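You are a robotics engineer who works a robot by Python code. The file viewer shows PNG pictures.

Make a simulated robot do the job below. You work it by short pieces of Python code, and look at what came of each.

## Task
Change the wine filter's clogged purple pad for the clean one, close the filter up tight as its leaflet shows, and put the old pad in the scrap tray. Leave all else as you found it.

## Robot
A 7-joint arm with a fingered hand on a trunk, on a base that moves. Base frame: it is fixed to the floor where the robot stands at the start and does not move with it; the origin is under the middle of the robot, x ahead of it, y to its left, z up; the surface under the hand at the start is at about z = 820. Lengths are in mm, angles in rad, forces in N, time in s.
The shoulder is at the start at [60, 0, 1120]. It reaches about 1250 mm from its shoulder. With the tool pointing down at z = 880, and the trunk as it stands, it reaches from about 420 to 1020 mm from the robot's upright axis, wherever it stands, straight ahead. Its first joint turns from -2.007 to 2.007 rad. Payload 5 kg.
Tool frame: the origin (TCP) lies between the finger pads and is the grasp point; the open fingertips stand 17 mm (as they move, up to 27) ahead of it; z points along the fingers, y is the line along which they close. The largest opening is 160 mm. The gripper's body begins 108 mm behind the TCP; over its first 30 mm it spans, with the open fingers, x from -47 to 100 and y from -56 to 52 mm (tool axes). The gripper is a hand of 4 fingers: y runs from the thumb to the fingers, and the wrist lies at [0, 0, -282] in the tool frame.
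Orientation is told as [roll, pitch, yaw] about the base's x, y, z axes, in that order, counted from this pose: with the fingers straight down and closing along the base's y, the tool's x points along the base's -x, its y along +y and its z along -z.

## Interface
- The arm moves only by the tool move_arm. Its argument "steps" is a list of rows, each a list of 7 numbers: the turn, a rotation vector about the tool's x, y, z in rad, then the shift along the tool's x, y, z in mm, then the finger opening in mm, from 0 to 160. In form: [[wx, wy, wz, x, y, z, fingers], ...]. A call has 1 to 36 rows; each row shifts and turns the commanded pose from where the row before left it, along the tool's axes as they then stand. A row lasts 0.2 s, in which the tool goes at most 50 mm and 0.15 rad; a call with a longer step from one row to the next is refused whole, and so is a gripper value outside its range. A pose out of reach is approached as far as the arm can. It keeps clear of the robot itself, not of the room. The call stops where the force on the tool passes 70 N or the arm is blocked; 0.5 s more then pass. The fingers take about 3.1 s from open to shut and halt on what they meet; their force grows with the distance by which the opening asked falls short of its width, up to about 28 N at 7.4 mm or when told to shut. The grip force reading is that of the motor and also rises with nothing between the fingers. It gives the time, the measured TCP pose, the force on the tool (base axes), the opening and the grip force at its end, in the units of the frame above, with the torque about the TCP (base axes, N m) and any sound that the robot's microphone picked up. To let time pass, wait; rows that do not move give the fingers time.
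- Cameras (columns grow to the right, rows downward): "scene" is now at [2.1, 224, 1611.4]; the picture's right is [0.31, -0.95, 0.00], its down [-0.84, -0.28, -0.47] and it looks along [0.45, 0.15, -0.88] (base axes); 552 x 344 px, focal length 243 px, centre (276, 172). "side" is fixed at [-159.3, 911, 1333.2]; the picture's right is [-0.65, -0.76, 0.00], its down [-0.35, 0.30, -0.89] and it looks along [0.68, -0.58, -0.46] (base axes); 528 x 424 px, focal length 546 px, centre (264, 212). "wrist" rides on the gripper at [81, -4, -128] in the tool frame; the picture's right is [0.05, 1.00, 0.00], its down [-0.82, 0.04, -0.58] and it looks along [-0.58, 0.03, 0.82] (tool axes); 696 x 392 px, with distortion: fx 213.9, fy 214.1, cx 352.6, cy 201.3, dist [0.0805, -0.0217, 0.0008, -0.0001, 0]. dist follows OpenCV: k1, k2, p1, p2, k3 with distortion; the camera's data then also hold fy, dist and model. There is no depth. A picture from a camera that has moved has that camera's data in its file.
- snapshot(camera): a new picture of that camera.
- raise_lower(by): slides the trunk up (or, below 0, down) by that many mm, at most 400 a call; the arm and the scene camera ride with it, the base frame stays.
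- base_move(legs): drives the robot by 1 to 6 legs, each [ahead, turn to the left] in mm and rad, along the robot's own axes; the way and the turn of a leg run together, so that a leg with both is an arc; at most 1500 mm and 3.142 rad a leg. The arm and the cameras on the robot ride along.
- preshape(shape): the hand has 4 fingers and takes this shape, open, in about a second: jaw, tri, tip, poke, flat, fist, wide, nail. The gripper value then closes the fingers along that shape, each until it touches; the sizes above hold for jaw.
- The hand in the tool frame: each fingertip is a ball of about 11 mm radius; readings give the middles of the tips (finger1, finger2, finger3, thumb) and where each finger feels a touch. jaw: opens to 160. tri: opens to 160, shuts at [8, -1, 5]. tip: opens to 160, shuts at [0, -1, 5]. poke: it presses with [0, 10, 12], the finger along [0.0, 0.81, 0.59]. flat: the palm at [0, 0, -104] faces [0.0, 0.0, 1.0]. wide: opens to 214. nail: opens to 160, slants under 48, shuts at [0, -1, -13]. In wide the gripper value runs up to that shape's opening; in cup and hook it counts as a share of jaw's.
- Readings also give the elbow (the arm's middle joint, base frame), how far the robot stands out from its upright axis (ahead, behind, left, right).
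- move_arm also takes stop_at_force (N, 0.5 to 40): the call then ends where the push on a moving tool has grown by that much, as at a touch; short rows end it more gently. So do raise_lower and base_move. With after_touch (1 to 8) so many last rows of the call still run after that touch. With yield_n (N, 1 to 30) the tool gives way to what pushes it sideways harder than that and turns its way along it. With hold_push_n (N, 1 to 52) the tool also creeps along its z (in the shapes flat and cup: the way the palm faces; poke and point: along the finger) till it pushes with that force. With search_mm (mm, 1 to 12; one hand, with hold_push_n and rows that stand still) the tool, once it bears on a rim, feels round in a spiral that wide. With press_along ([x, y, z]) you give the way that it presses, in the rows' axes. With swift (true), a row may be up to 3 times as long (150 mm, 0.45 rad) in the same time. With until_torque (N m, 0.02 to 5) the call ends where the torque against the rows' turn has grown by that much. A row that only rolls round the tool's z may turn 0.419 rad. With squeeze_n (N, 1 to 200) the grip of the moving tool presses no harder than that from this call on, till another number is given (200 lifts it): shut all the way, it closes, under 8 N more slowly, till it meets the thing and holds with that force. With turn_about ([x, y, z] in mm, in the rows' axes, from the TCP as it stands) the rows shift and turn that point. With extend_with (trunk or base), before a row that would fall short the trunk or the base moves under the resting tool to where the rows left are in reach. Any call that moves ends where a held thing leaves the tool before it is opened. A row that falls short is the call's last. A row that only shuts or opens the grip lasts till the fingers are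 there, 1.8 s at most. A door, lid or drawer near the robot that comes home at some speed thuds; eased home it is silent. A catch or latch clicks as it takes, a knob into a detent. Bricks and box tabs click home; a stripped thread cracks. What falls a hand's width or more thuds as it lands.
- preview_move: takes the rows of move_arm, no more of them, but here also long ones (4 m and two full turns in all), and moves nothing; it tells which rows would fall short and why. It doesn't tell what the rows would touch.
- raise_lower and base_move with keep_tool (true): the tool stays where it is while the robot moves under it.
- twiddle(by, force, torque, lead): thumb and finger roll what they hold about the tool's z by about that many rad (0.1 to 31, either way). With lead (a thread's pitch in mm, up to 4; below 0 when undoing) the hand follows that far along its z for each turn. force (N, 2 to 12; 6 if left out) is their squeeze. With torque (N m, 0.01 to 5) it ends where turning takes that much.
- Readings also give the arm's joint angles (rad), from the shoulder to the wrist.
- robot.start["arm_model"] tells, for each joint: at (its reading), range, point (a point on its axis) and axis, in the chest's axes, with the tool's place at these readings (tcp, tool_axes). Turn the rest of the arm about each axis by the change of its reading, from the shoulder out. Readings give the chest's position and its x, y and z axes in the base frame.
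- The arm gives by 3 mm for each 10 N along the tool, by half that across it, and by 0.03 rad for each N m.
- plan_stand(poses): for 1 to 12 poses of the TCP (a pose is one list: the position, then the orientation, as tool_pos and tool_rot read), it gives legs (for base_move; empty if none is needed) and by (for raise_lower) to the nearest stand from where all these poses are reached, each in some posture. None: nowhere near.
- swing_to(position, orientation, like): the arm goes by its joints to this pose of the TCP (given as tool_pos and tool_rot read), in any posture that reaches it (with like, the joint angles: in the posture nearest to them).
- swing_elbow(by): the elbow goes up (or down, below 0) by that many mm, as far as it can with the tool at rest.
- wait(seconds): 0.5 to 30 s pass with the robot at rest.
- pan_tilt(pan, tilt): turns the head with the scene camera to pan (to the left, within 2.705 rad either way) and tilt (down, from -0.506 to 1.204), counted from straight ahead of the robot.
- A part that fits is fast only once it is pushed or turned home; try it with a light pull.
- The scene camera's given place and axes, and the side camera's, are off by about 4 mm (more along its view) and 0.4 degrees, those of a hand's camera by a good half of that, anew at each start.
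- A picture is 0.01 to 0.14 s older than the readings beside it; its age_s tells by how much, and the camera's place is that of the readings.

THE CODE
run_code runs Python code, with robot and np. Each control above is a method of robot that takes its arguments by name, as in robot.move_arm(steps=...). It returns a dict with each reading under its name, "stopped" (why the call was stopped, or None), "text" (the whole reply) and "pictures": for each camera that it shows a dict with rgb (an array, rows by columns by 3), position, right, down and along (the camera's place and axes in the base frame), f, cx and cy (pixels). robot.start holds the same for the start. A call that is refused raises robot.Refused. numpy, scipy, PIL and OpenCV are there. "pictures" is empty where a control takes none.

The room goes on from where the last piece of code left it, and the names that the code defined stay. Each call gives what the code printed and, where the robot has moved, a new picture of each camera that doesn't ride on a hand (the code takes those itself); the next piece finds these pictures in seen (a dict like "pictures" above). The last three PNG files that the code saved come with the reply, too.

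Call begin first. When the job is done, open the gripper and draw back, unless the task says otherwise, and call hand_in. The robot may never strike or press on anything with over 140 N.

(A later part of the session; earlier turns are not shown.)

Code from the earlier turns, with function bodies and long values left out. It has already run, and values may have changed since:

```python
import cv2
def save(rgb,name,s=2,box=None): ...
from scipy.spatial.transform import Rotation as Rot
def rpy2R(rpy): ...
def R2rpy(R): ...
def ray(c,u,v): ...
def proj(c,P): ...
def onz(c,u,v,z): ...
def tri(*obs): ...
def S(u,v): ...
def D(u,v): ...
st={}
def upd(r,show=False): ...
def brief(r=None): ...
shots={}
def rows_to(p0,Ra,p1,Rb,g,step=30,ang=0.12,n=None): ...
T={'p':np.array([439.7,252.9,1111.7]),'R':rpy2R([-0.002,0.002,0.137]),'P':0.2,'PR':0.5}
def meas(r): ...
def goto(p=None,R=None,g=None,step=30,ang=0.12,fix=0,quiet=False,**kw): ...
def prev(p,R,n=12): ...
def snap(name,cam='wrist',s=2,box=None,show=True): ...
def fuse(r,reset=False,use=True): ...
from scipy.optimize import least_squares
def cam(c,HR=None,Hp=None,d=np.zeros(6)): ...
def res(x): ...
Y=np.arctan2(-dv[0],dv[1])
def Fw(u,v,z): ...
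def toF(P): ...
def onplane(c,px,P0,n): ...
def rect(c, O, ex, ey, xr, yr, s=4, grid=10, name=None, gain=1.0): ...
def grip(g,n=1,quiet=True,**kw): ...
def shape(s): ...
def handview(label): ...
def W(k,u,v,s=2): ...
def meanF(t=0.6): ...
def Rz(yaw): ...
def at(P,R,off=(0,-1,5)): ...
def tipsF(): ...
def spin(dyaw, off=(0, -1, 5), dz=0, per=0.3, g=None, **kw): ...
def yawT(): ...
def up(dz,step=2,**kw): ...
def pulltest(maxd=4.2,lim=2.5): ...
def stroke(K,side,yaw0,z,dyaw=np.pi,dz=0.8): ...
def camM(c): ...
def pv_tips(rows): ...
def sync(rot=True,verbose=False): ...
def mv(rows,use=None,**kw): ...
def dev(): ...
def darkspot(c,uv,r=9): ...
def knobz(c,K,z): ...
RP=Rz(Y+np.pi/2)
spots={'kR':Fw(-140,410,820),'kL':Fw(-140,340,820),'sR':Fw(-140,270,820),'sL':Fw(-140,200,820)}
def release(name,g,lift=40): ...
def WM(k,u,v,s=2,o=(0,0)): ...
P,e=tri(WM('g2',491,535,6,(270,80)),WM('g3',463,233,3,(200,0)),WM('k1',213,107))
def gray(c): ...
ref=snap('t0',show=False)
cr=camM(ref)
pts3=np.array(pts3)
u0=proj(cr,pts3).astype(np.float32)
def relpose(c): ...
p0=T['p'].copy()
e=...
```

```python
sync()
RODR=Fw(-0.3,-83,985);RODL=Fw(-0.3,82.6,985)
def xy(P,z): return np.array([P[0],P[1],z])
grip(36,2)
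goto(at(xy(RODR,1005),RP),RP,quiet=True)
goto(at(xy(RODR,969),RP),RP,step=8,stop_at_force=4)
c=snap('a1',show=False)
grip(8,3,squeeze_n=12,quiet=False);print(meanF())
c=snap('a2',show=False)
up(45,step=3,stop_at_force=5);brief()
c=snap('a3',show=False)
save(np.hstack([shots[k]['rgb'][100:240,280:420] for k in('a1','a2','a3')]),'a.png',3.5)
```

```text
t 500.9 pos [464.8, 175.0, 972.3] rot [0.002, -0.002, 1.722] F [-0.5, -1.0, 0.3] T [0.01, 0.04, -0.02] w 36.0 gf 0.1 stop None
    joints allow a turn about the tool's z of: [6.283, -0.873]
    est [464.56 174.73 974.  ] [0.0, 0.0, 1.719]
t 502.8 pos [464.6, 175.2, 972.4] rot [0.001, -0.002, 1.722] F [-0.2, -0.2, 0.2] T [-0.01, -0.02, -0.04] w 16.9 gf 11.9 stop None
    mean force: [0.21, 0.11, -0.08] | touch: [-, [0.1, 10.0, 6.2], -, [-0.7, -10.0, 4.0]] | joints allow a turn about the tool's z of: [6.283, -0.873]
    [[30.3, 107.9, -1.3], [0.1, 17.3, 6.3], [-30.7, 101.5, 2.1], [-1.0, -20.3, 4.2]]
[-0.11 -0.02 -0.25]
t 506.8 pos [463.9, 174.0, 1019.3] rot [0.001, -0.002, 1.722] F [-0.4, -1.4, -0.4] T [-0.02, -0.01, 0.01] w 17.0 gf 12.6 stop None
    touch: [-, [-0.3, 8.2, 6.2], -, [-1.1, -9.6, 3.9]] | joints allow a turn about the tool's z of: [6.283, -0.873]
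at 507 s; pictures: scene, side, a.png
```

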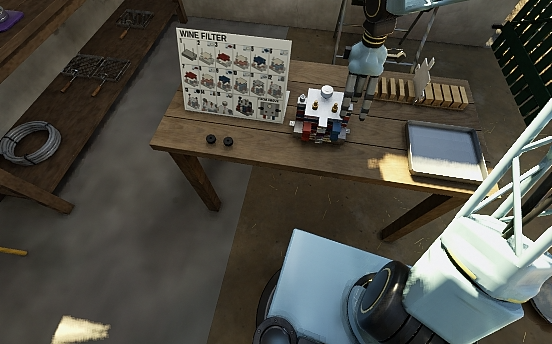

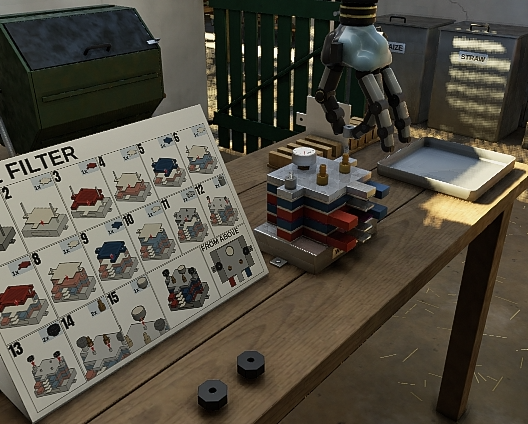

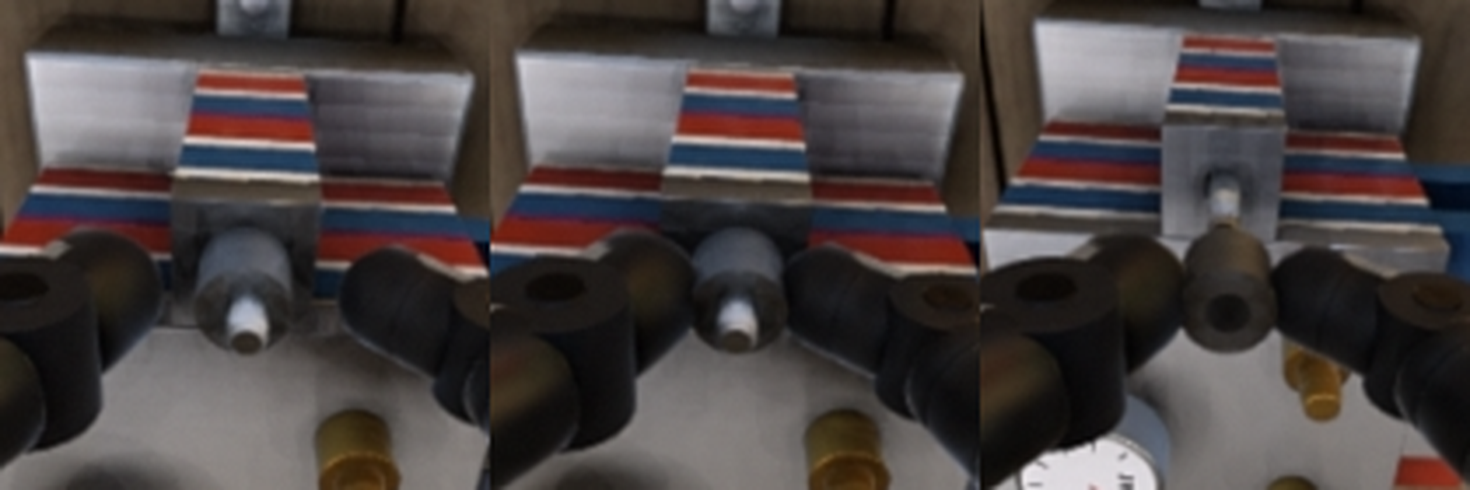

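```python
shots['sR_on']=shots['a2']
goto(T['p']+[0,0,40],quiet=True)
goto(at(spots['sR']+[0,0,230],RP),RP,quiet=True)
goto(at(spots['sR']+[0,0,28],RP),RP,quiet=True)
r=up(-18,step=1.5,stop_at_force=2.5);brief();print(T['p'],meanF())
c=release('sR',36)
save(np.hstack([shots[k]['rgb'][100:260,250:450] for k in('pk_sR','po_sR','pu_sR')]),'a.png',2.5)
sync()
goto(T['p']+[0,0,170],quiet=True)
goto(at(xy(RODL,1040),RP),RP,quiet=True)
goto(at(xy(RODL,1005),RP),RP,quiet=True)
goto(at(xy(RODL,969),RP),RP,step=8,stop_at_force=4)
c=snap('a1',show=False)
grip(8,3,squeeze_n=12,quiet=False);print(meanF())
c=snap('a2',show=False);shots['sL_on']=c
up(45,step=3,stop_at_force=5);brief()
c=snap('a3',show=False)
save(np.hstack([shots[k]['rgb'][100:240,280:420] for k in('a1','a2','a3')]),'b.png',3.5)
```

```text
t 515.5 pos [274.7, 503.3, 838.2] rot [-0.002, -0.003, 1.723] F [0.4, -1.3, 1.1] T [0.01, -0.04, -0.02] w 16.5 gf 11.3 stop stopped in row 12: the force on the tool changed by as much as was asked; the commanded pose now lies on the row's line, as far along as the tool got
    touch: [-, [0.9, 9.5, 5.1], -, [-1.1, -11.4, 5.4]] | joints allow a turn about the tool's z of: [6.283, -1.396] | stopped in row 12: the force on the tool changed by as much as was asked; the commanded pose now lies on the row's line, as far along as the tool got
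[275.1  504.47 839.02] [ 0.34 -0.36  1.24]
opened 35.9 [0.1, -0.9, 1.4]
t 525.9 pos [442.3, 337.7, 972.4] rot [0.001, -0.001, 1.722] F [0.1, 0.2, -0.4] T [-0.02, -0.02, -0.01] w 36.7 gf 0.1 stop None
    joints allow a turn about the tool's z of: [6.283, -1.047]
    est [440.04 338.5  974.  ] [0.0, 0.0, 1.719]
t 527.6 pos [442.3, 337.8, 972.8] rot [-0.001, -0.001, 1.722] F [1.0, -0.7, 0.6] T [-0.01, 0.02, 0.01] w 19.4 gf 12.2 stop None
    mean force: [0.34, 0.28, 0.07] | touch: [-, [1.9, 9.9, 4.7], -, [-0.9, -10.8, 2.2]] | joints allow a turn about the tool's z of: [6.283, -1.047]
    [[30.2, 102.5, 0.7], [0.0, 17.8, 5.1], [-29.6, 102.6, 0.9], [-0.3, -20.6, 2.8]]
[ 0.3   0.01 -0.28]
t 531.7 pos [438.1, 338.0, 1017.2] rot [-0.001, -0.001, 1.722] F [-0.1, 0.6, 0.3] T [0.02, 0.02, 0.01] w 19.3 gf 12.5 stop None
    touch: [-, [2.0, 9.3, 5.3], -, [-1.5, -10.3, 2.7]] | joints allow a turn about the tool's z of: [6.283, -1.047]
at 532 s; pictures: scene, side, a.png, b.png
```

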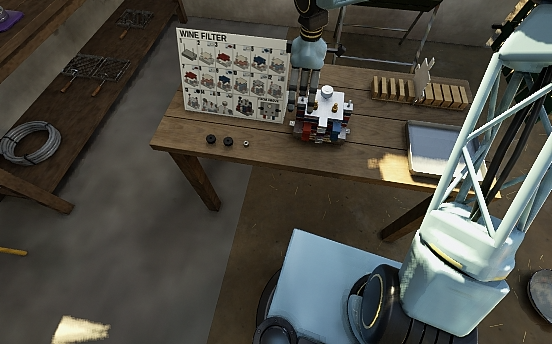

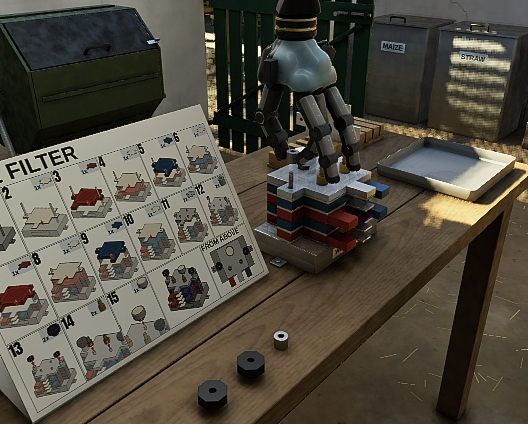

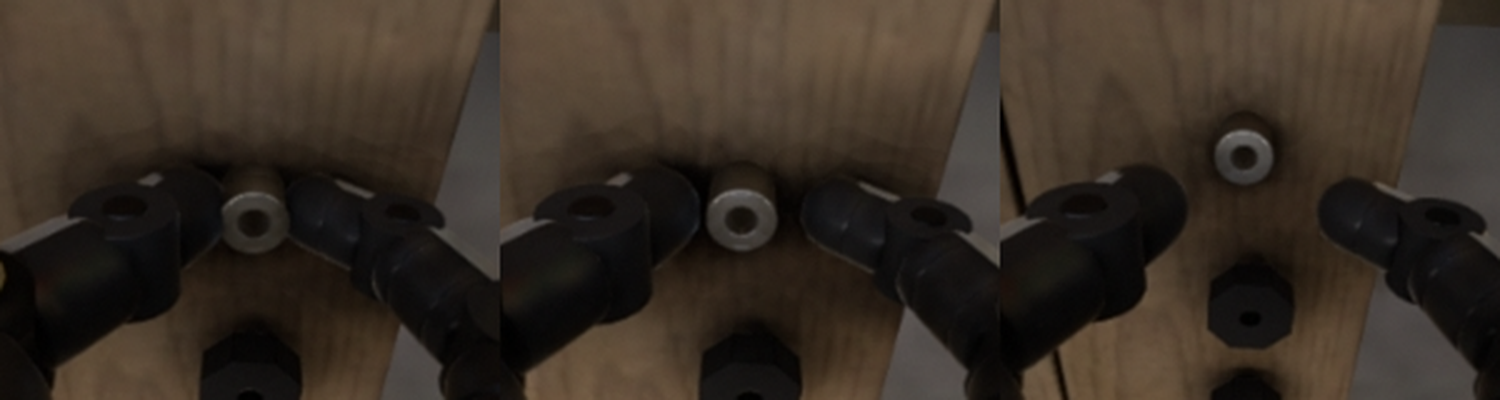

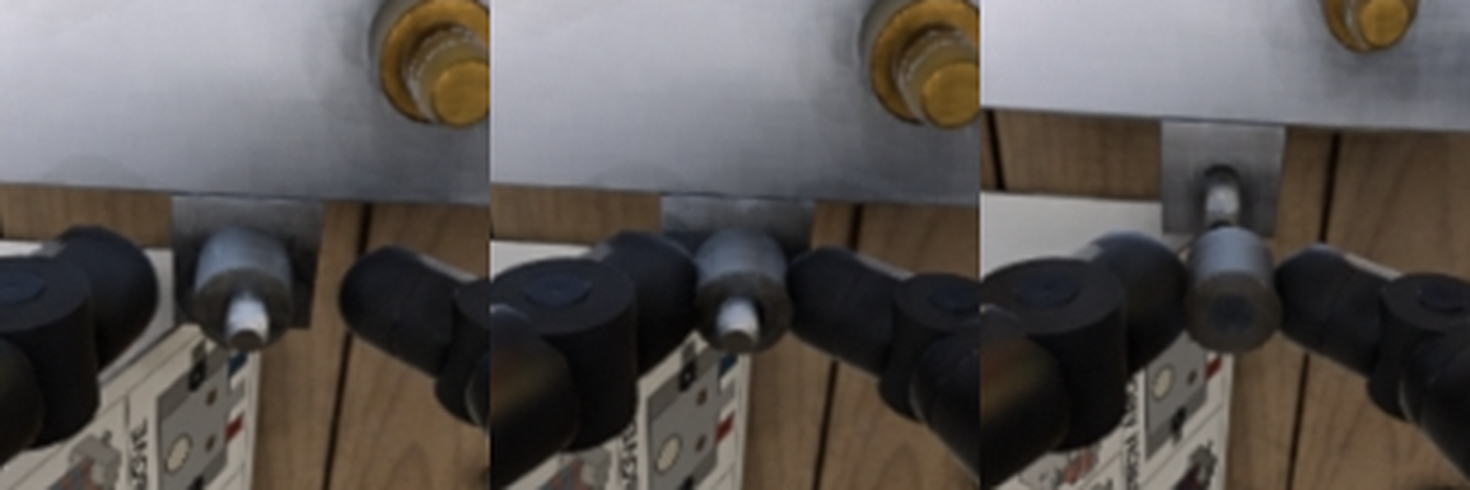

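```python
goto(T['p']+[0,0,20],quiet=True)
goto(at(spots['sL']+[0,0,210],RP),RP,quiet=True)
goto(at(spots['sL']+[0,0,28],RP),RP,quiet=True)
r=up(-18,step=1.5,stop_at_force=2.5);brief();print(T['p'],meanF())
c=release('sL',36)
save(np.hstack([shots[k]['rgb'][100:260,250:450] for k in('pk_sL','po_sL','pu_sL')]),'a.png',2.5)
sync()
goto(T['p']+[0,0,200],quiet=True)
shape('jaw')
RG=Rz(Y-np.pi/2)
goto(Fw(-60,20,1080),Rz(Y),quiet=True)
goto(Fw(0,0,1060),RG)
c=snap('p0');print(st['r']['joint angles'])
```

```text
t 539.3 pos [283.9, 433.3, 837.7] rot [0.005, 0.002, 1.722] F [-0.3, -1.8, 1.5] T [-0.01, -0.04, 0.01] w 18.0 gf 12.6 stop stopped in row 12: the force on the tool changed by as much as was asked; the commanded pose now lies on the row's line, as far along as the tool got
    touch: [-, [2.0, 10.3, 5.0], -, [-2.0, -11.4, 7.5]] | joints allow a turn about the tool's z of: [6.283, -1.396] | stopped in row 12: the force on the tool changed by as much as was asked; the commanded pose now lies on the row's line, as far along as the tool got
[284.05 433.66 837.42] [-0.32 -0.68  1.21]
opened 38.7 [0.7, -0.1, 3.0]
t 552.9 pos [452.4, 258.2, 1059.9] rot [0.001, 0.002, -1.422] F [-0.2, -0.7, -0.2] T [-0.01, 0.04, -0.01] w 159.7 gf 0.0 stop None
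    joints allow a turn about the tool's z of: [3.665, -4.189]
    est [ 453.55  257.01 1060.  ] [0.0, 0.0, -1.422]
[-0.262, 0.421, 0.188, 1.735, -0.089, 0.993, 0.332]
at 553 s; pictures: scene, side, a.png, p0.png
```

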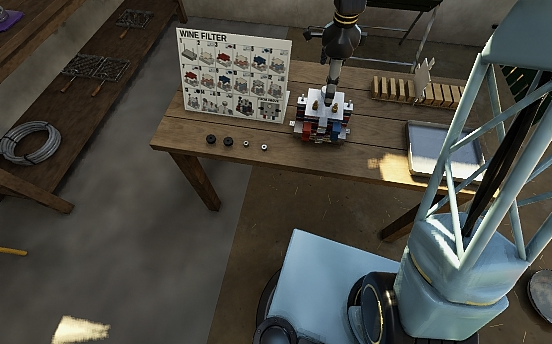

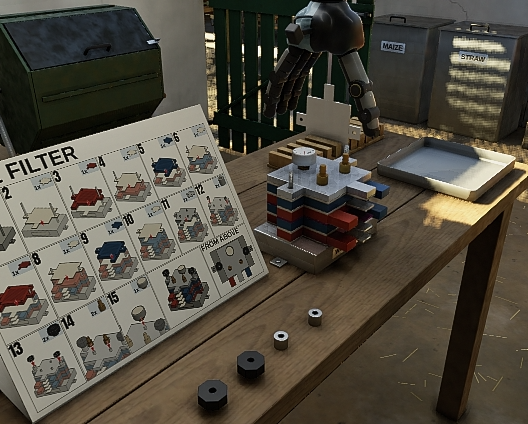

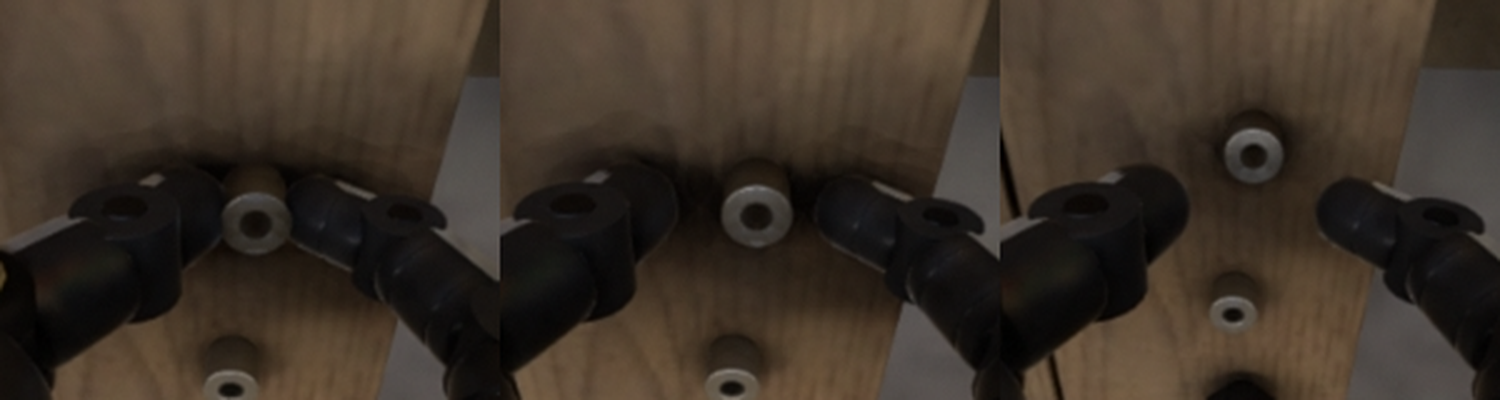

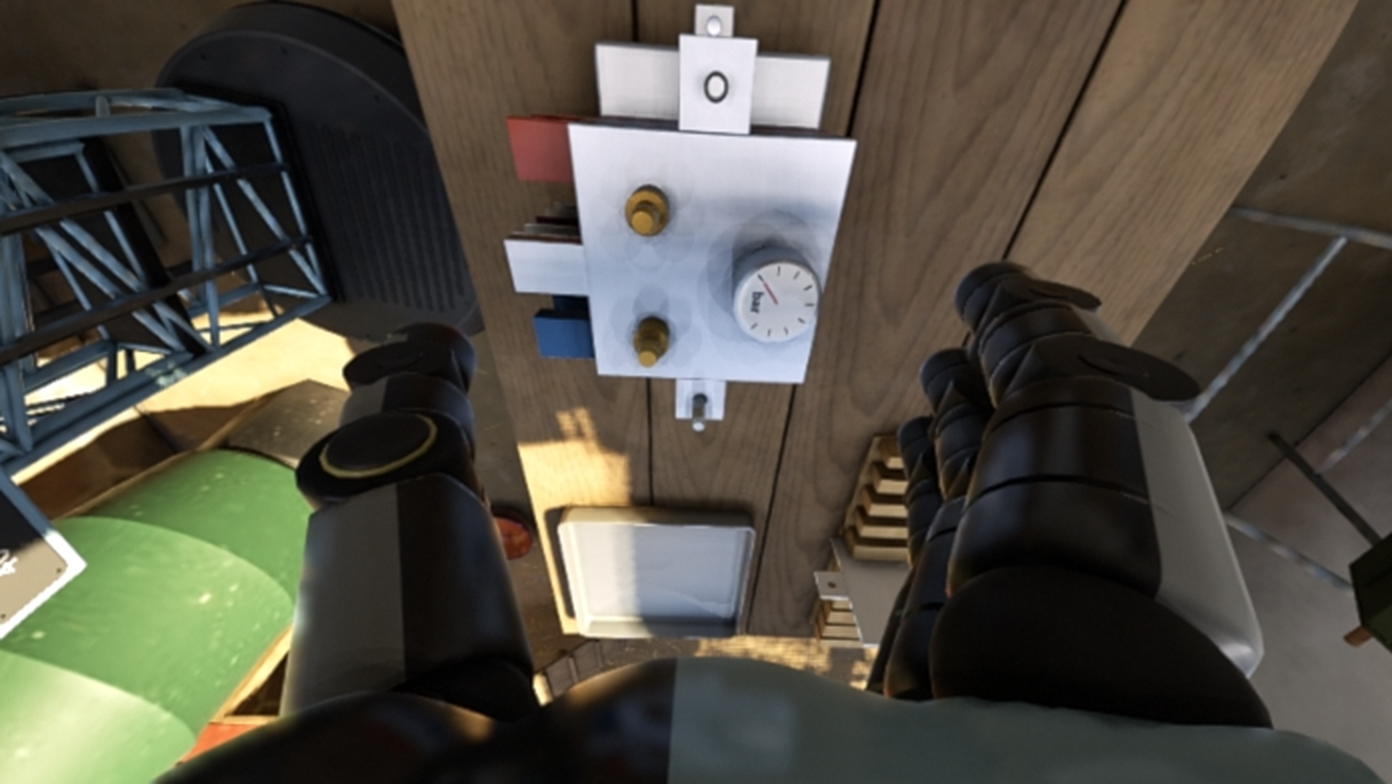

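```python
grip(150,2,squeeze_n=200)
OG=(0,-1,0)
goto(at(Fw(0,29,1000),RG,OG),RG,quiet=True)
c=snap('p1',show=False)
goto(at(Fw(0,29,958.5),RG,OG),RG,step=8,stop_at_force=5)
F0=meanF();print(F0)
c=snap('p2',show=False)
grip(120,3,quiet=False);print(meanF(),st['r']['touch'])
c=snap('p3')
sync(verbose=True)
up(8,step=2);print(meanF(),st['r']['wrist_torque'],st['r']['touch'],st['r']['fingertips'])
c=snap('p4')
c=snap('s2',cam='side',s=5,box=(240,100,420,280))
```

```text
t 557.1 pos [449.1, 286.8, 961.0] rot [0.003, 0.002, -1.422] F [0.9, -0.6, 0.2] T [0.03, 0.02, -0.04] w 150.7 gf 0.1 stop None
    joints allow a turn about the tool's z of: [3.491, -4.189]
    est [450.25 285.83 958.5 ] [0.0, 0.0, -1.422]
[0.3  0.05 0.05]
t 559.6 pos [450.2, 286.2, 960.8] rot [-0.003, 0.002, -1.42] F [1.8, 0.5, 0.0] T [-0.01, 0.18, 0.05] w 124.5 gf 20.6 stop None
    mean force: [1.29, 0.39, 0.57] | touch: [[30.1, 64.5, 5.9], [-0.2, 63.4, 5.9], [-30.2, 64.4, 6.0], [0.4, -68.0, 5.8]] | joints allow a turn about the tool's z of: [3.491, -4.189]
    [[30.0, 73.1, 5.7], [0.0, 73.3, 5.7], [-30.2, 71.4, 5.7], [-0.4, -77.6, 4.7]]
[2.25 0.72 0.84] [[30.9, 64.0, 6.2], [0.7, 63.9, 7.0], [-30.3, 64.0, 5.8], [0.6, -67.8, 5.9]]
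sync dp [-0.01  0.54  1.4 ] dr [-2.5   0.22  1.47] res 0.8552367726965713
[ 3.54  0.48 -7.43] [0.09, 0.04, -0.04] [[29.8, 65.4, 6.3], [-0.6, 64.8, 6.9], [-30.2, 65.2, 7.4], [-0.8, -66.9, 7.5]] [[30.0, 73.1, 5.7], [0.0, 73.3, 5.7], [-29.8, 73.4, 7.2], [-0.4, -77.6, 4.7]]
at 562 s; pictures: scene, side, p3.png, p4.png, s2.png
```

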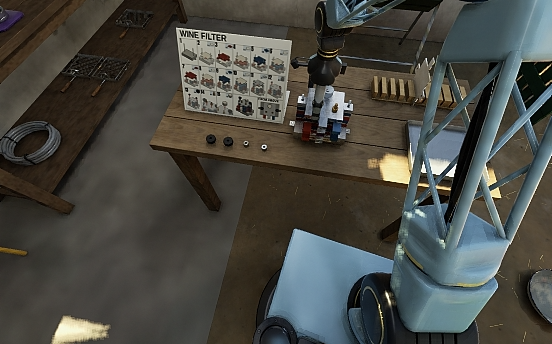

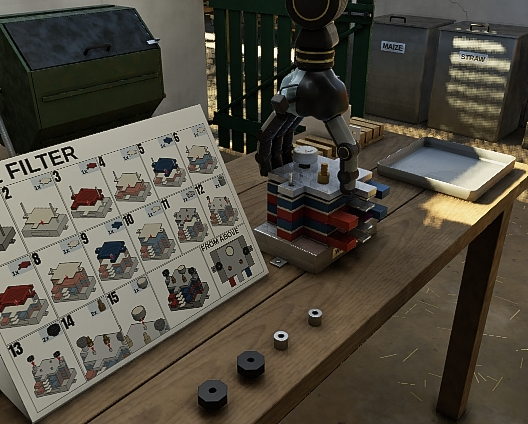

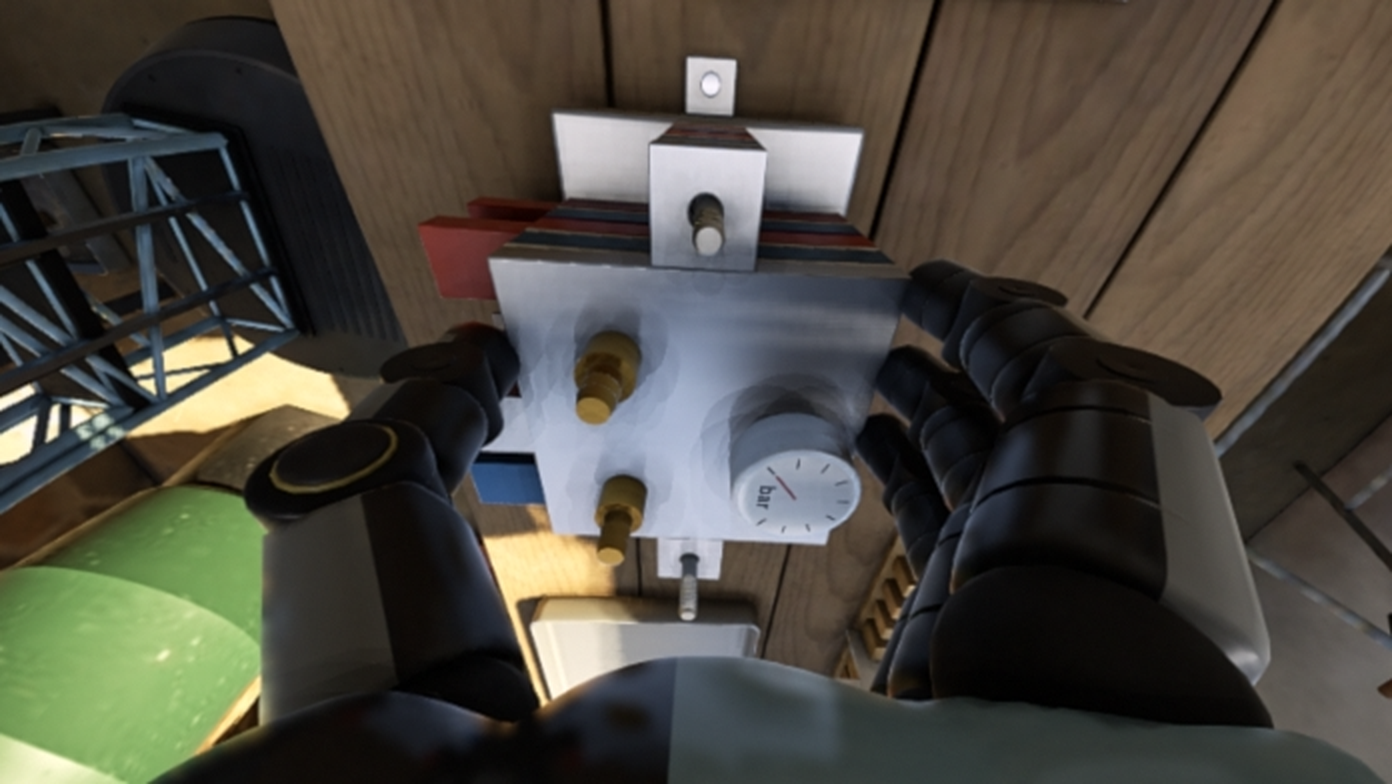

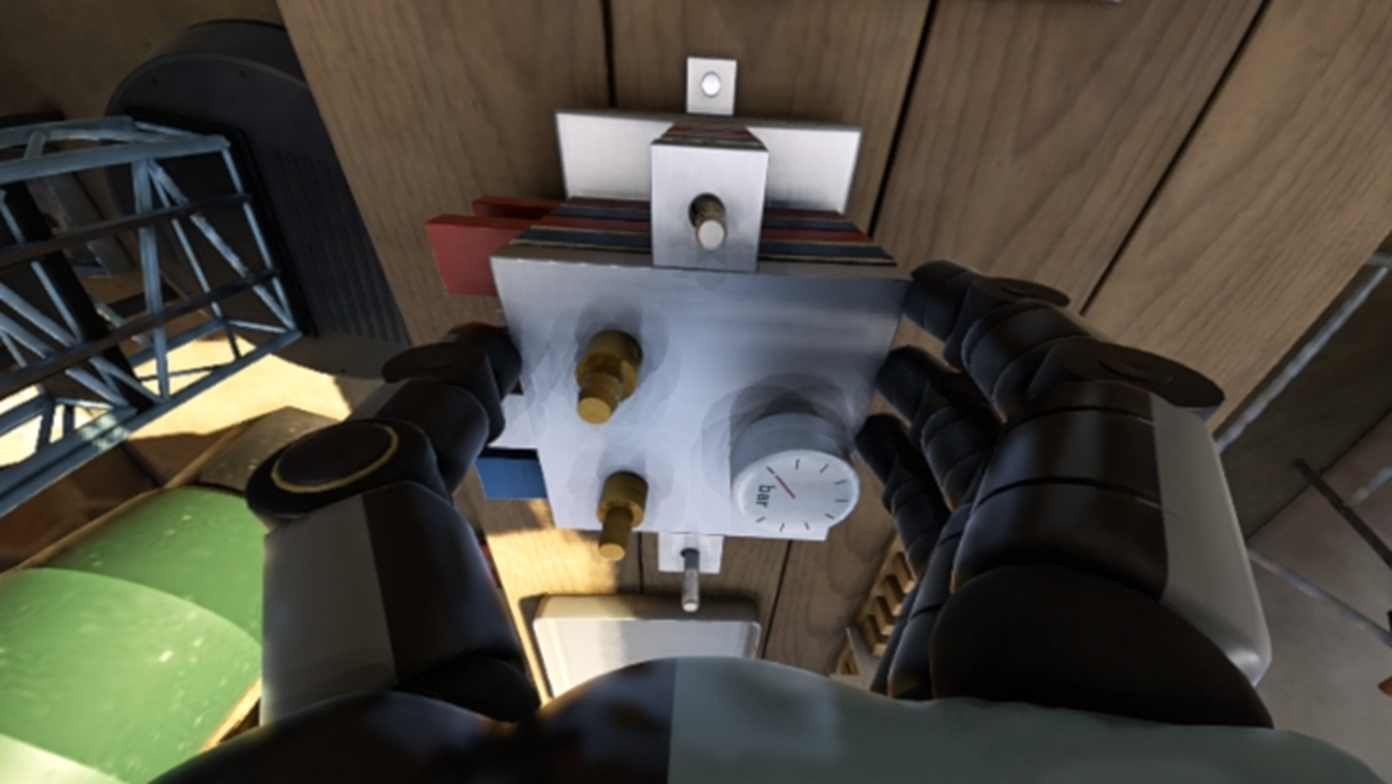

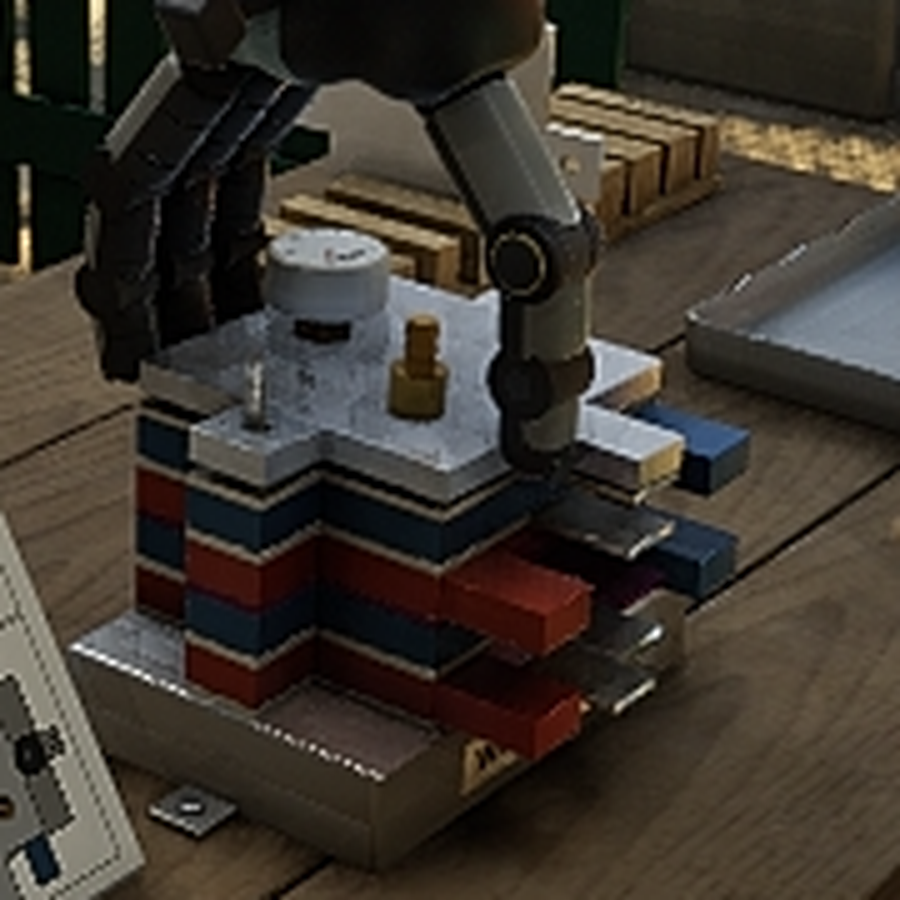

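```python
up(-8,step=2);print(meanF())
grip(150,3);print(meanF())
sync();goto(T['p']+[0,0,80],quiet=True)
shape('wide');print(st['r']['fingertips'])
def handtips(): print(st['r']['gripper_width'],st['r']['fingertips'])
for g in (195,185,172,165): grip(g,2);handtips()
grip(172,2)
c=snap('s2',cam='side',s=4,box=(220,20,440,260))
```

```text
[2.97 0.78 1.22]
[-0.33 -0.14 -0.44]
[[29.7, 119.2, -11.1], [0.4, 118.3, -10.7], [-29.9, 117.8, -10.8], [0.4, -118.1, -15.0]]
193.5 [[29.8, 108.2, -5.5], [-0.1, 107.3, -4.5], [-30.0, 107.1, -4.8], [0.2, -109.8, -6.4]]
187.6 [[30.8, 102.6, -1.8], [0.8, 102.8, -1.5], [-29.6, 102.6, -1.9], [-0.6, -105.2, -4.8]]
170.1 [[30.1, 97.6, 2.7], [0.4, 96.7, 3.3], [-29.9, 97.3, 3.7], [-0.3, -98.6, 1.3]]
165.7 [[29.9, 93.3, 4.1], [-0.3, 92.8, 5.1], [-29.9, 92.3, 4.7], [-1.2, -94.0, 3.0]]
at 574 s; pictures: scene, side, s2.png
```

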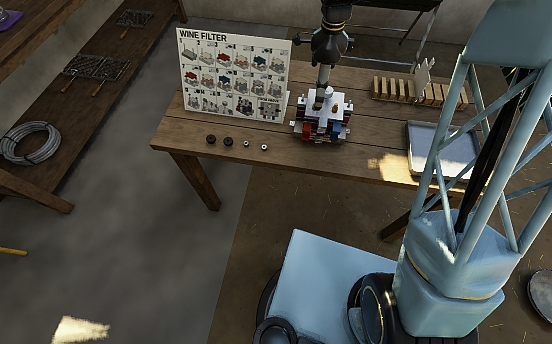

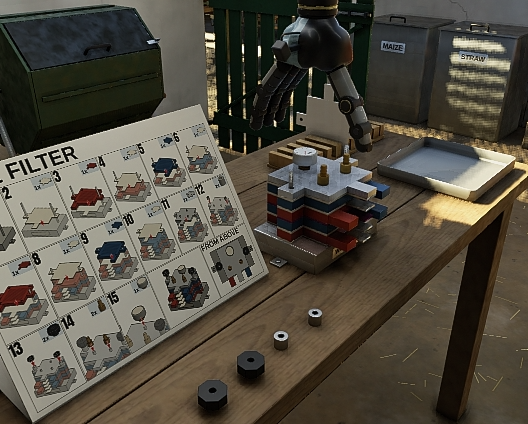

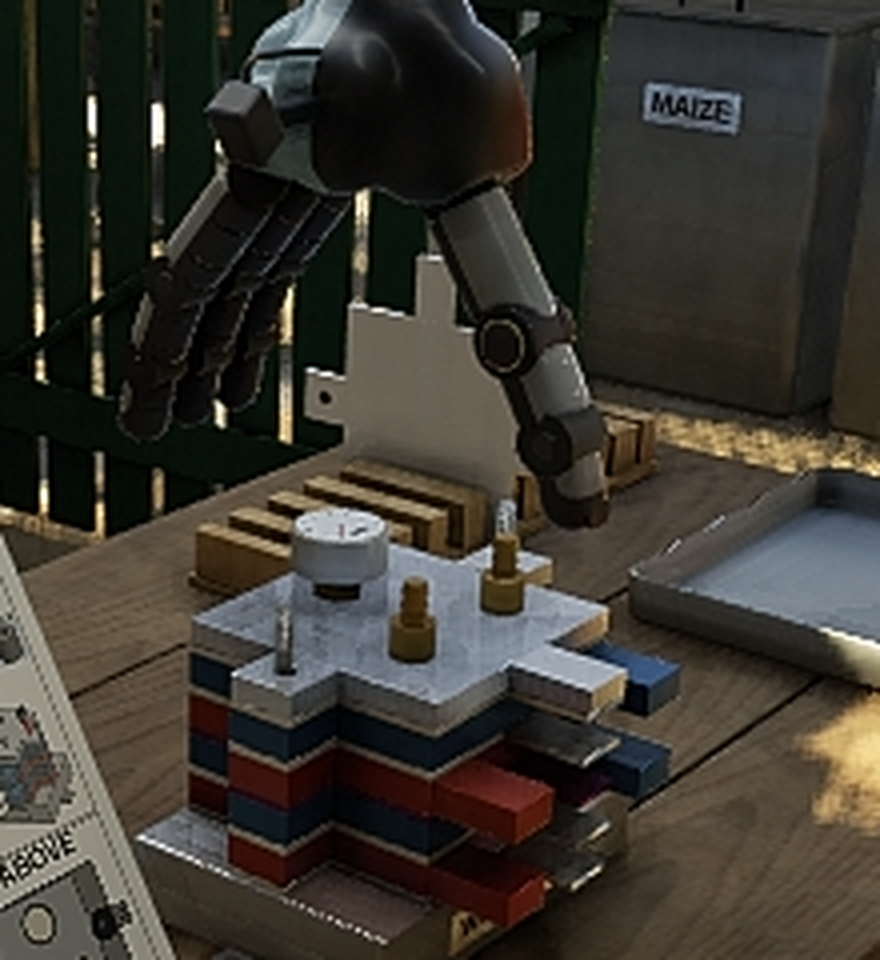

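```python
shape('jaw')
phi=np.radians(12)
RT=Rz(Y-np.pi/2-phi)
goto(Fw(1.5,11.8,1000),RT,quiet=True)
goto(Fw(1.5,11.8,956.5),RT,step=8,stop_at_force=5)
print(meanF())
c=snap('p2',show=False)
grip(90,4,quiet=False);print(meanF(),st['r']['wrist_torque'],st['r']['touch'],st['r']['grasp_force'])
c=snap('p3')
sync(verbose=True)
```

```text
t 577.9 pos [453.8, 270.0, 955.6] rot [0.0, 0.001, -1.63] F [-0.2, -0.3, -1.0] T [-0.01, -0.01, -0.01] w 159.6 gf 0.1 stop None
    joints allow a turn about the tool's z of: [3.316, -4.363]
    est [453.29 268.9  956.5 ] [0.0, 0.0, -1.632]
[-0.39  0.15 -0.2 ]
t 580.4 pos [453.9, 269.9, 955.5] rot [0.0, 0.003, -1.629] F [0.7, -0.3, 0.6] T [0.07, -0.06, 0.07] w 125.5 gf 27.7 stop None
    mean force: [0.15, 0.04, 0.08] | touch: [[28.7, 57.8, 6.2], [-2.2, 65.0, 5.4], [-32.4, 71.0, 5.3], [2.3, -70.9, 1.4]] | joints allow a turn about the tool's z of: [3.316, -4.363]
    [[29.8, 65.6, 5.5], [0.2, 72.0, 6.9], [-30.1, 78.4, 6.6], [0.1, -80.3, 4.2]]
[0.62 0.17 0.25] [0.03, -0.04, 0.06] [[29.2, 58.7, 5.6], [-1.3, 64.7, 5.8], [-32.8, 71.3, 6.0], [1.6, -71.5, 1.4]] 27.5
sync dp [ 0.16 -0.18  0.36] dr [ 2.14 -4.16 -1.09] res 1.6000922068986938
at 581 s; pictures: scene, side, p3.png
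```

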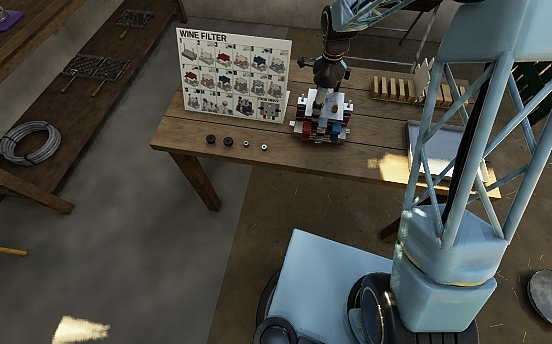

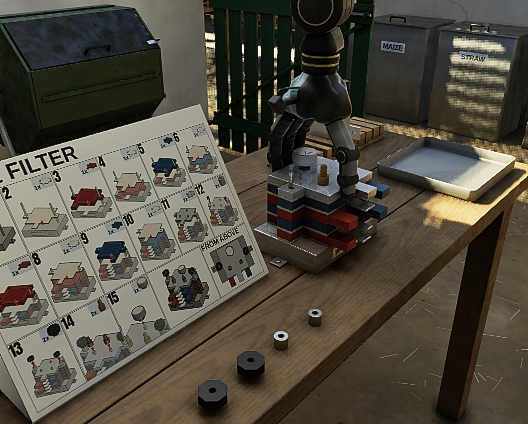

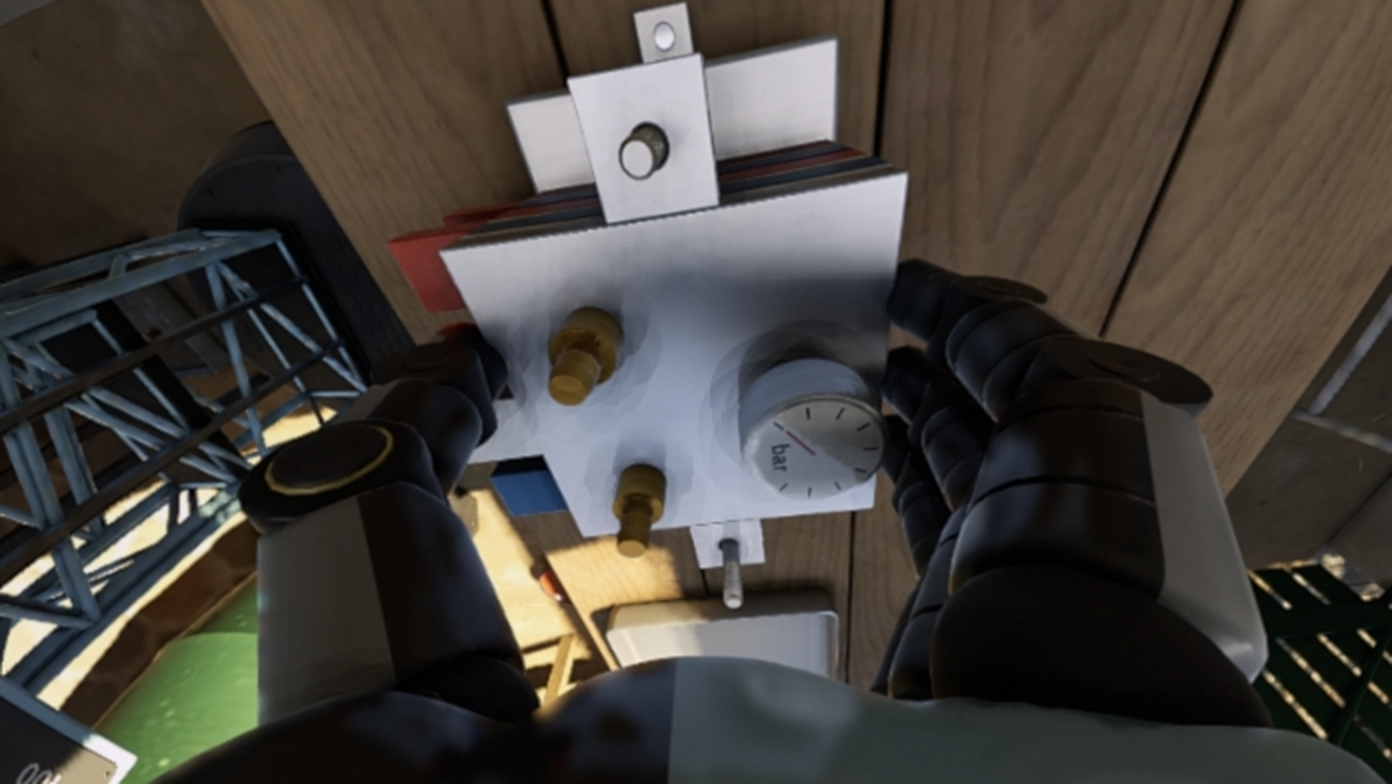

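```python
def sync(rot=True,verbose=False):
    g=st['gc'];ft=np.array(st['r']['fingertips']).mean(0)
    A=[];B=[]
    for d in ([(150,0,0),(-150.3,0,0),(0,150.4,0),(0,-150,0),(0,0,-150.3),(0.3,0.4,0.5)] if rot else [(0,0,0),(0.4,0.3,-0.5)]):
        tp,t=pv_tips([[0,0,0,*d,g]])
        A.append(ft+np.array(d));B.append(tp.mean(0))
    A=np.array(A);B=np.array(B)
    R=Rot.align_vectors(B-B.mean(0),A-A.mean(0))[0].as_matrix() if rot else T['R']
    p=B.mean(0)-R@A.mean(0)
    if verbose: print('sync dp',p-T['p'],'dr',Rot.from_matrix(T['R'].T@R).as_rotvec()*1000,'res',np.abs(B-(A@R.T+p)).max().round(2))
    T['p'],T['R']=p,R
sync(verbose=True);print(R2rpy(T['R']).round(4).tolist(),toF(T['p']))
up(12,step=2);print(meanF(),st['r']['wrist_torque'],st['r']['touch'])
c=snap('p4')
print(meanF(4),st['r']['wrist_torque'],st['r']['touch'])
c=snap('p5',show=False)
def flow(a,b,pts):
    u0=np.array(pts,np.float32).reshape(-1,1,2)
    u1,ok,_=cv2.calcOpticalFlowPyrLK(gray(a),gray(b),u0,None,winSize=(11,11),maxLevel=1);return (u1-u0)[:,0]
pp=np.array([(440,251),(906,173),(582,537),(872,508),(714,563),(763,560),(568,79),(701,54)])/2-.5
print(flow(shots['p3'],shots['p4'],pp).T,flow(shots['p4'],shots['p5'],pp).T)
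c=snap('s2',cam='side',s=5,box=(240,100,420,280))
```

```text
sync dp [-0.06 -0.03  0.1 ] dr [1.75 0.96 1.08] res 0.17
[-0.0039, -0.0032, -1.6316] [  1.56  11.57 956.97]
[-0.1  -0.52 -9.06] [0.15, 0.0, 0.52] [[29.2, 60.1, 6.5], [-1.2, 65.1, 7.6], [-31.2, 70.8, 6.6], [1.6, -68.8, 4.6]]
[ 1.79  0.21 -8.26] [0.18, -0.03, 0.48] [[30.2, 59.5, 6.1], [-1.1, 64.7, 7.3], [-31.6, 71.0, 7.0], [1.1, -68.8, 4.0]]
[[ 3.14  2.5  -0.63 -2.32 -1.38 -2.13  5.38  4.62]
 [-2.98  2.5  -3.63 -1.44 -3.27 -2.94 -1.05  0.58]] [[-0.02  0.29  0.    0.19  0.03  0.09  0.28  0.25]
 [-0.09  0.07 -0.43 -0.1  -0.22 -0.2   0.14 -0.16]]
at 587 s; pictures: scene, side, p4.png, s2.png
```

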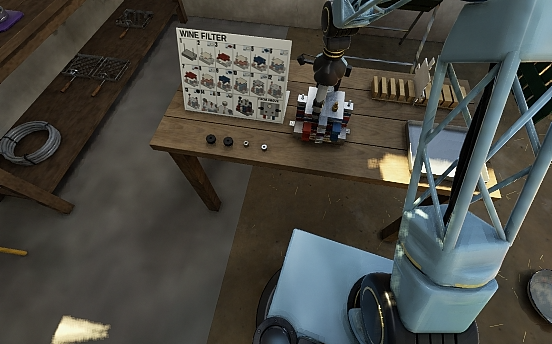

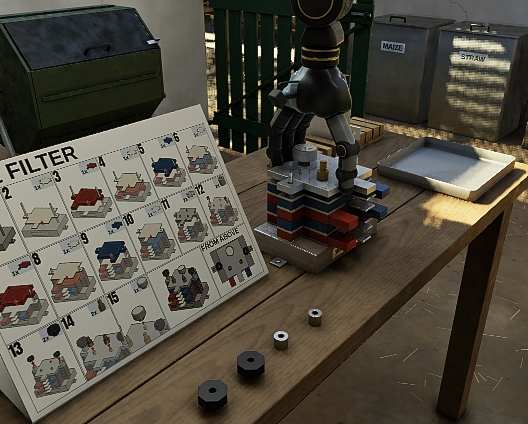

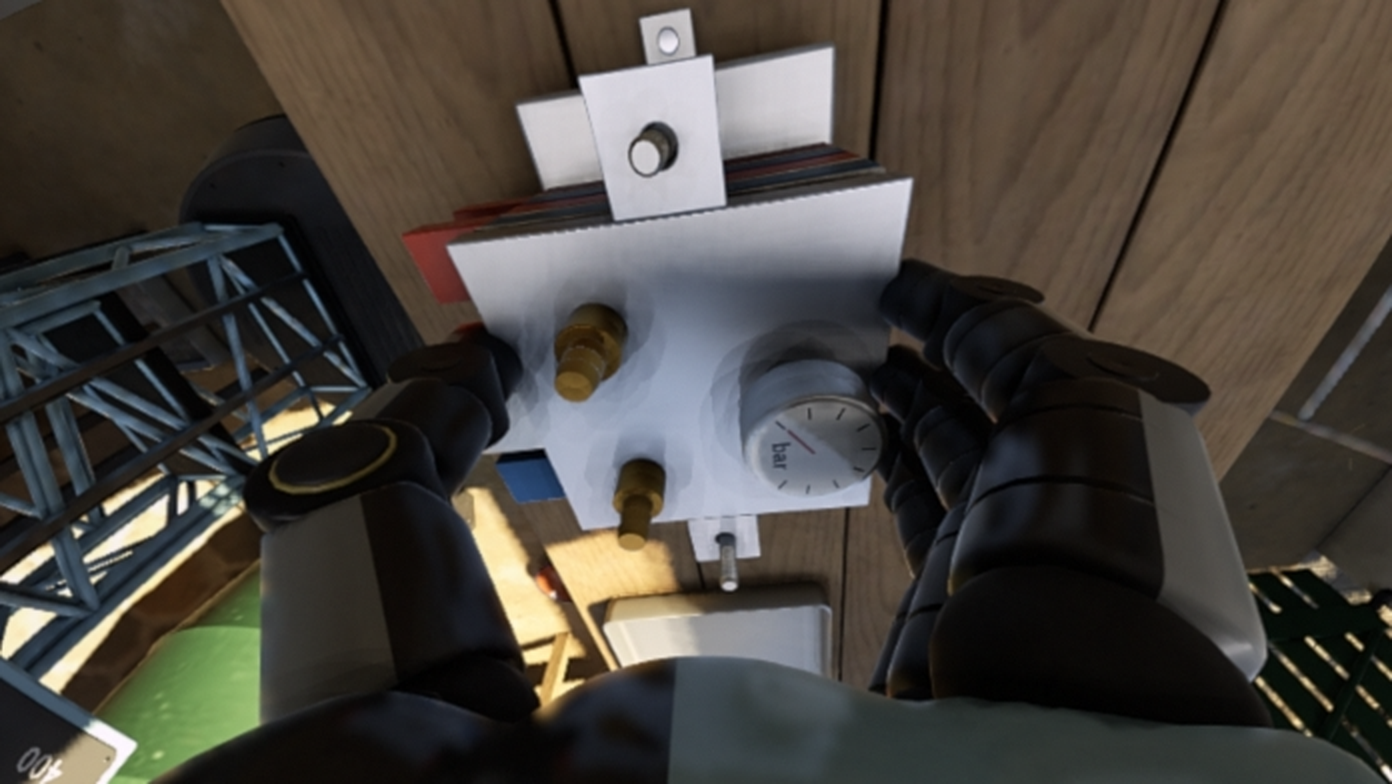

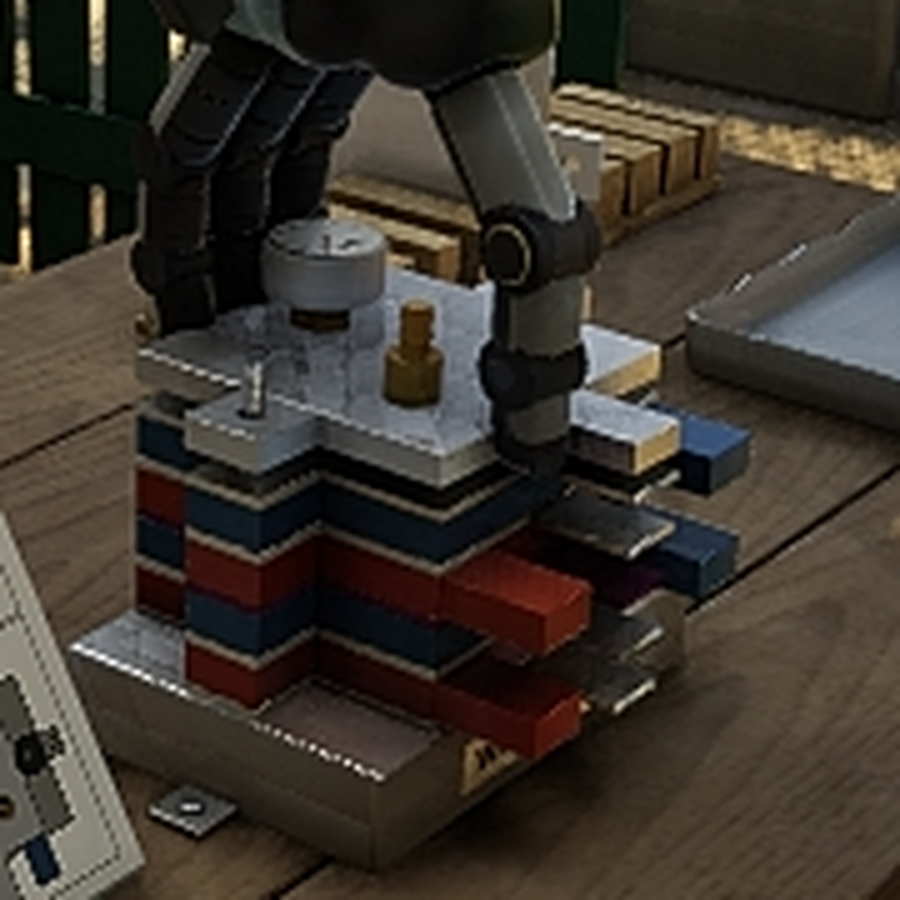

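```python
print(st['r']['fingertips'],st['r']['gripper_width'],st['r']['grasp_force'])
r=up(-12,step=1.5,stop_at_force=7);brief();print(meanF())
grip(155,3);print(meanF())
sync();goto(T['p']+[0,0,40],quiet=True)
OG=(0,-1.7,0)
grip(150,1)
goto(at(Fw(0,28,1000),RG,OG),RG,quiet=True)
goto(at(Fw(0,28,953),RG,OG),RG,step=8,stop_at_force=5)
print(meanF())
grip(90,4,quiet=False);print(meanF(),st['r']['wrist_torque'],st['r']['touch'],st['r']['grasp_force'])
c=snap('p3',show=False)
up(14,step=2);print(meanF(),st['r']['wrist_torque'],st['r']['touch'],st['r']['fingertips'])
c=snap('p4')
print(meanF(8),st['r']['wrist_torque'],st['r']['touch'])
c=snap('p5',show=False)
pp=proj(cam(shots['p3']),np.array([Fw(u,v,953.5) for u,v in [(-66,66),(-66,-66),(66,-66),(-16,99),(16,99),(-16,-99),(16,-99)]]))
print(flow(shots['p3'],shots['p4'],pp).T,'\n',flow(shots['p4'],shots['p5'],pp).T)
c=snap('s2',cam='side',s=5,box=(240,100,420,280))
```

```text
[[30.8, 62.9, 5.7], [1.2, 69.8, 7.4], [-30.2, 75.5, 7.0], [0.4, -75.7, 5.0]] 120.8 27.9
t 588.8 pos [454.1, 270.5, 957.2] rot [0.002, 0.001, -1.616] F [1.6, 1.7, 2.7] T [0.0, -0.11, 0.53] w 119.9 gf 28.2 stop None
    touch: [[29.9, 60.8, 6.3], [-0.9, 65.8, 7.6], [-30.2, 70.8, 7.0], [1.2, -68.6, 2.9]] | joints allow a turn about the tool's z of: [3.316, -4.363]
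[1.39 2.42 2.13]
[-0.06  0.14 -0.31]
t 597.1 pos [451.4, 284.8, 952.3] rot [-0.002, 0.001, -1.425] F [0.4, -0.2, 0.7] T [0.03, -0.02, -0.01] w 149.9 gf 0.1 stop None
    joints allow a turn about the tool's z of: [3.491, -4.189]
    est [451.09 284.95 953.  ] [0.0, 0.0, -1.422]
[-0.01  0.04  0.35]
t 599.8 pos [452.4, 283.9, 956.6] rot [0.002, 0.002, -1.424] F [1.1, 0.1, 4.4] T [-0.01, 0.1, -0.05] w 115.9 gf 27.6 stop None
    mean force: [0.91, 0.01, 3.1] | touch: [[29.7, 64.1, 5.8], [-0.3, 63.8, 5.7], [-29.5, 64.2, 6.0], [0.1, -68.5, 2.0]] | joints allow a turn about the tool's z of: [3.491, -4.189]
    [[29.6, 69.5, 6.5], [0.1, 68.8, 5.7], [-30.0, 68.7, 5.9], [0.2, -75.3, 3.9]]
[ 0.69 -0.14  8.3 ] [0.06, -0.11, 0.15] [[29.7, 63.4, 5.9], [-0.1, 63.3, 6.1], [-29.9, 63.0, 6.2], [0.3, -68.5, 2.1]] 27.9
[10.97  3.17  6.29] [-0.11, 0.68, 0.08] [[30.2, 61.2, 7.7], [-0.7, 61.2, 6.9], [-30.1, 61.1, 7.8], [0.0, -66.6, 15.7]] [[29.5, 65.3, 5.9], [0.2, 65.4, 7.8], [-30.0, 65.3, 7.9], [0.2, -63.2, 4.2]]
[11.22  2.78  6.05] [-0.08, 0.69, 0.09] [[30.6, 60.1, 7.3], [0.1, 60.8, 6.9], [-30.7, 60.7, 7.6], [0.2, -66.1, 16.1]]
[[ 7.62  3.37 -2.53 -1.35 -4.36 -0.1  -1.61]
 [-6.6  -5.43 -2.68 -1.04 -0.86 -8.57 -6.57]] 
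 [[ 0.48 -0.3  -0.03  0.08 -0.13  0.17 -0.04]
 [ 1.27 -1.09  0.07 -0.02  1.27  0.06  0.07]]
at 612 s; pictures: scene, side, p4.png, s2.png
```

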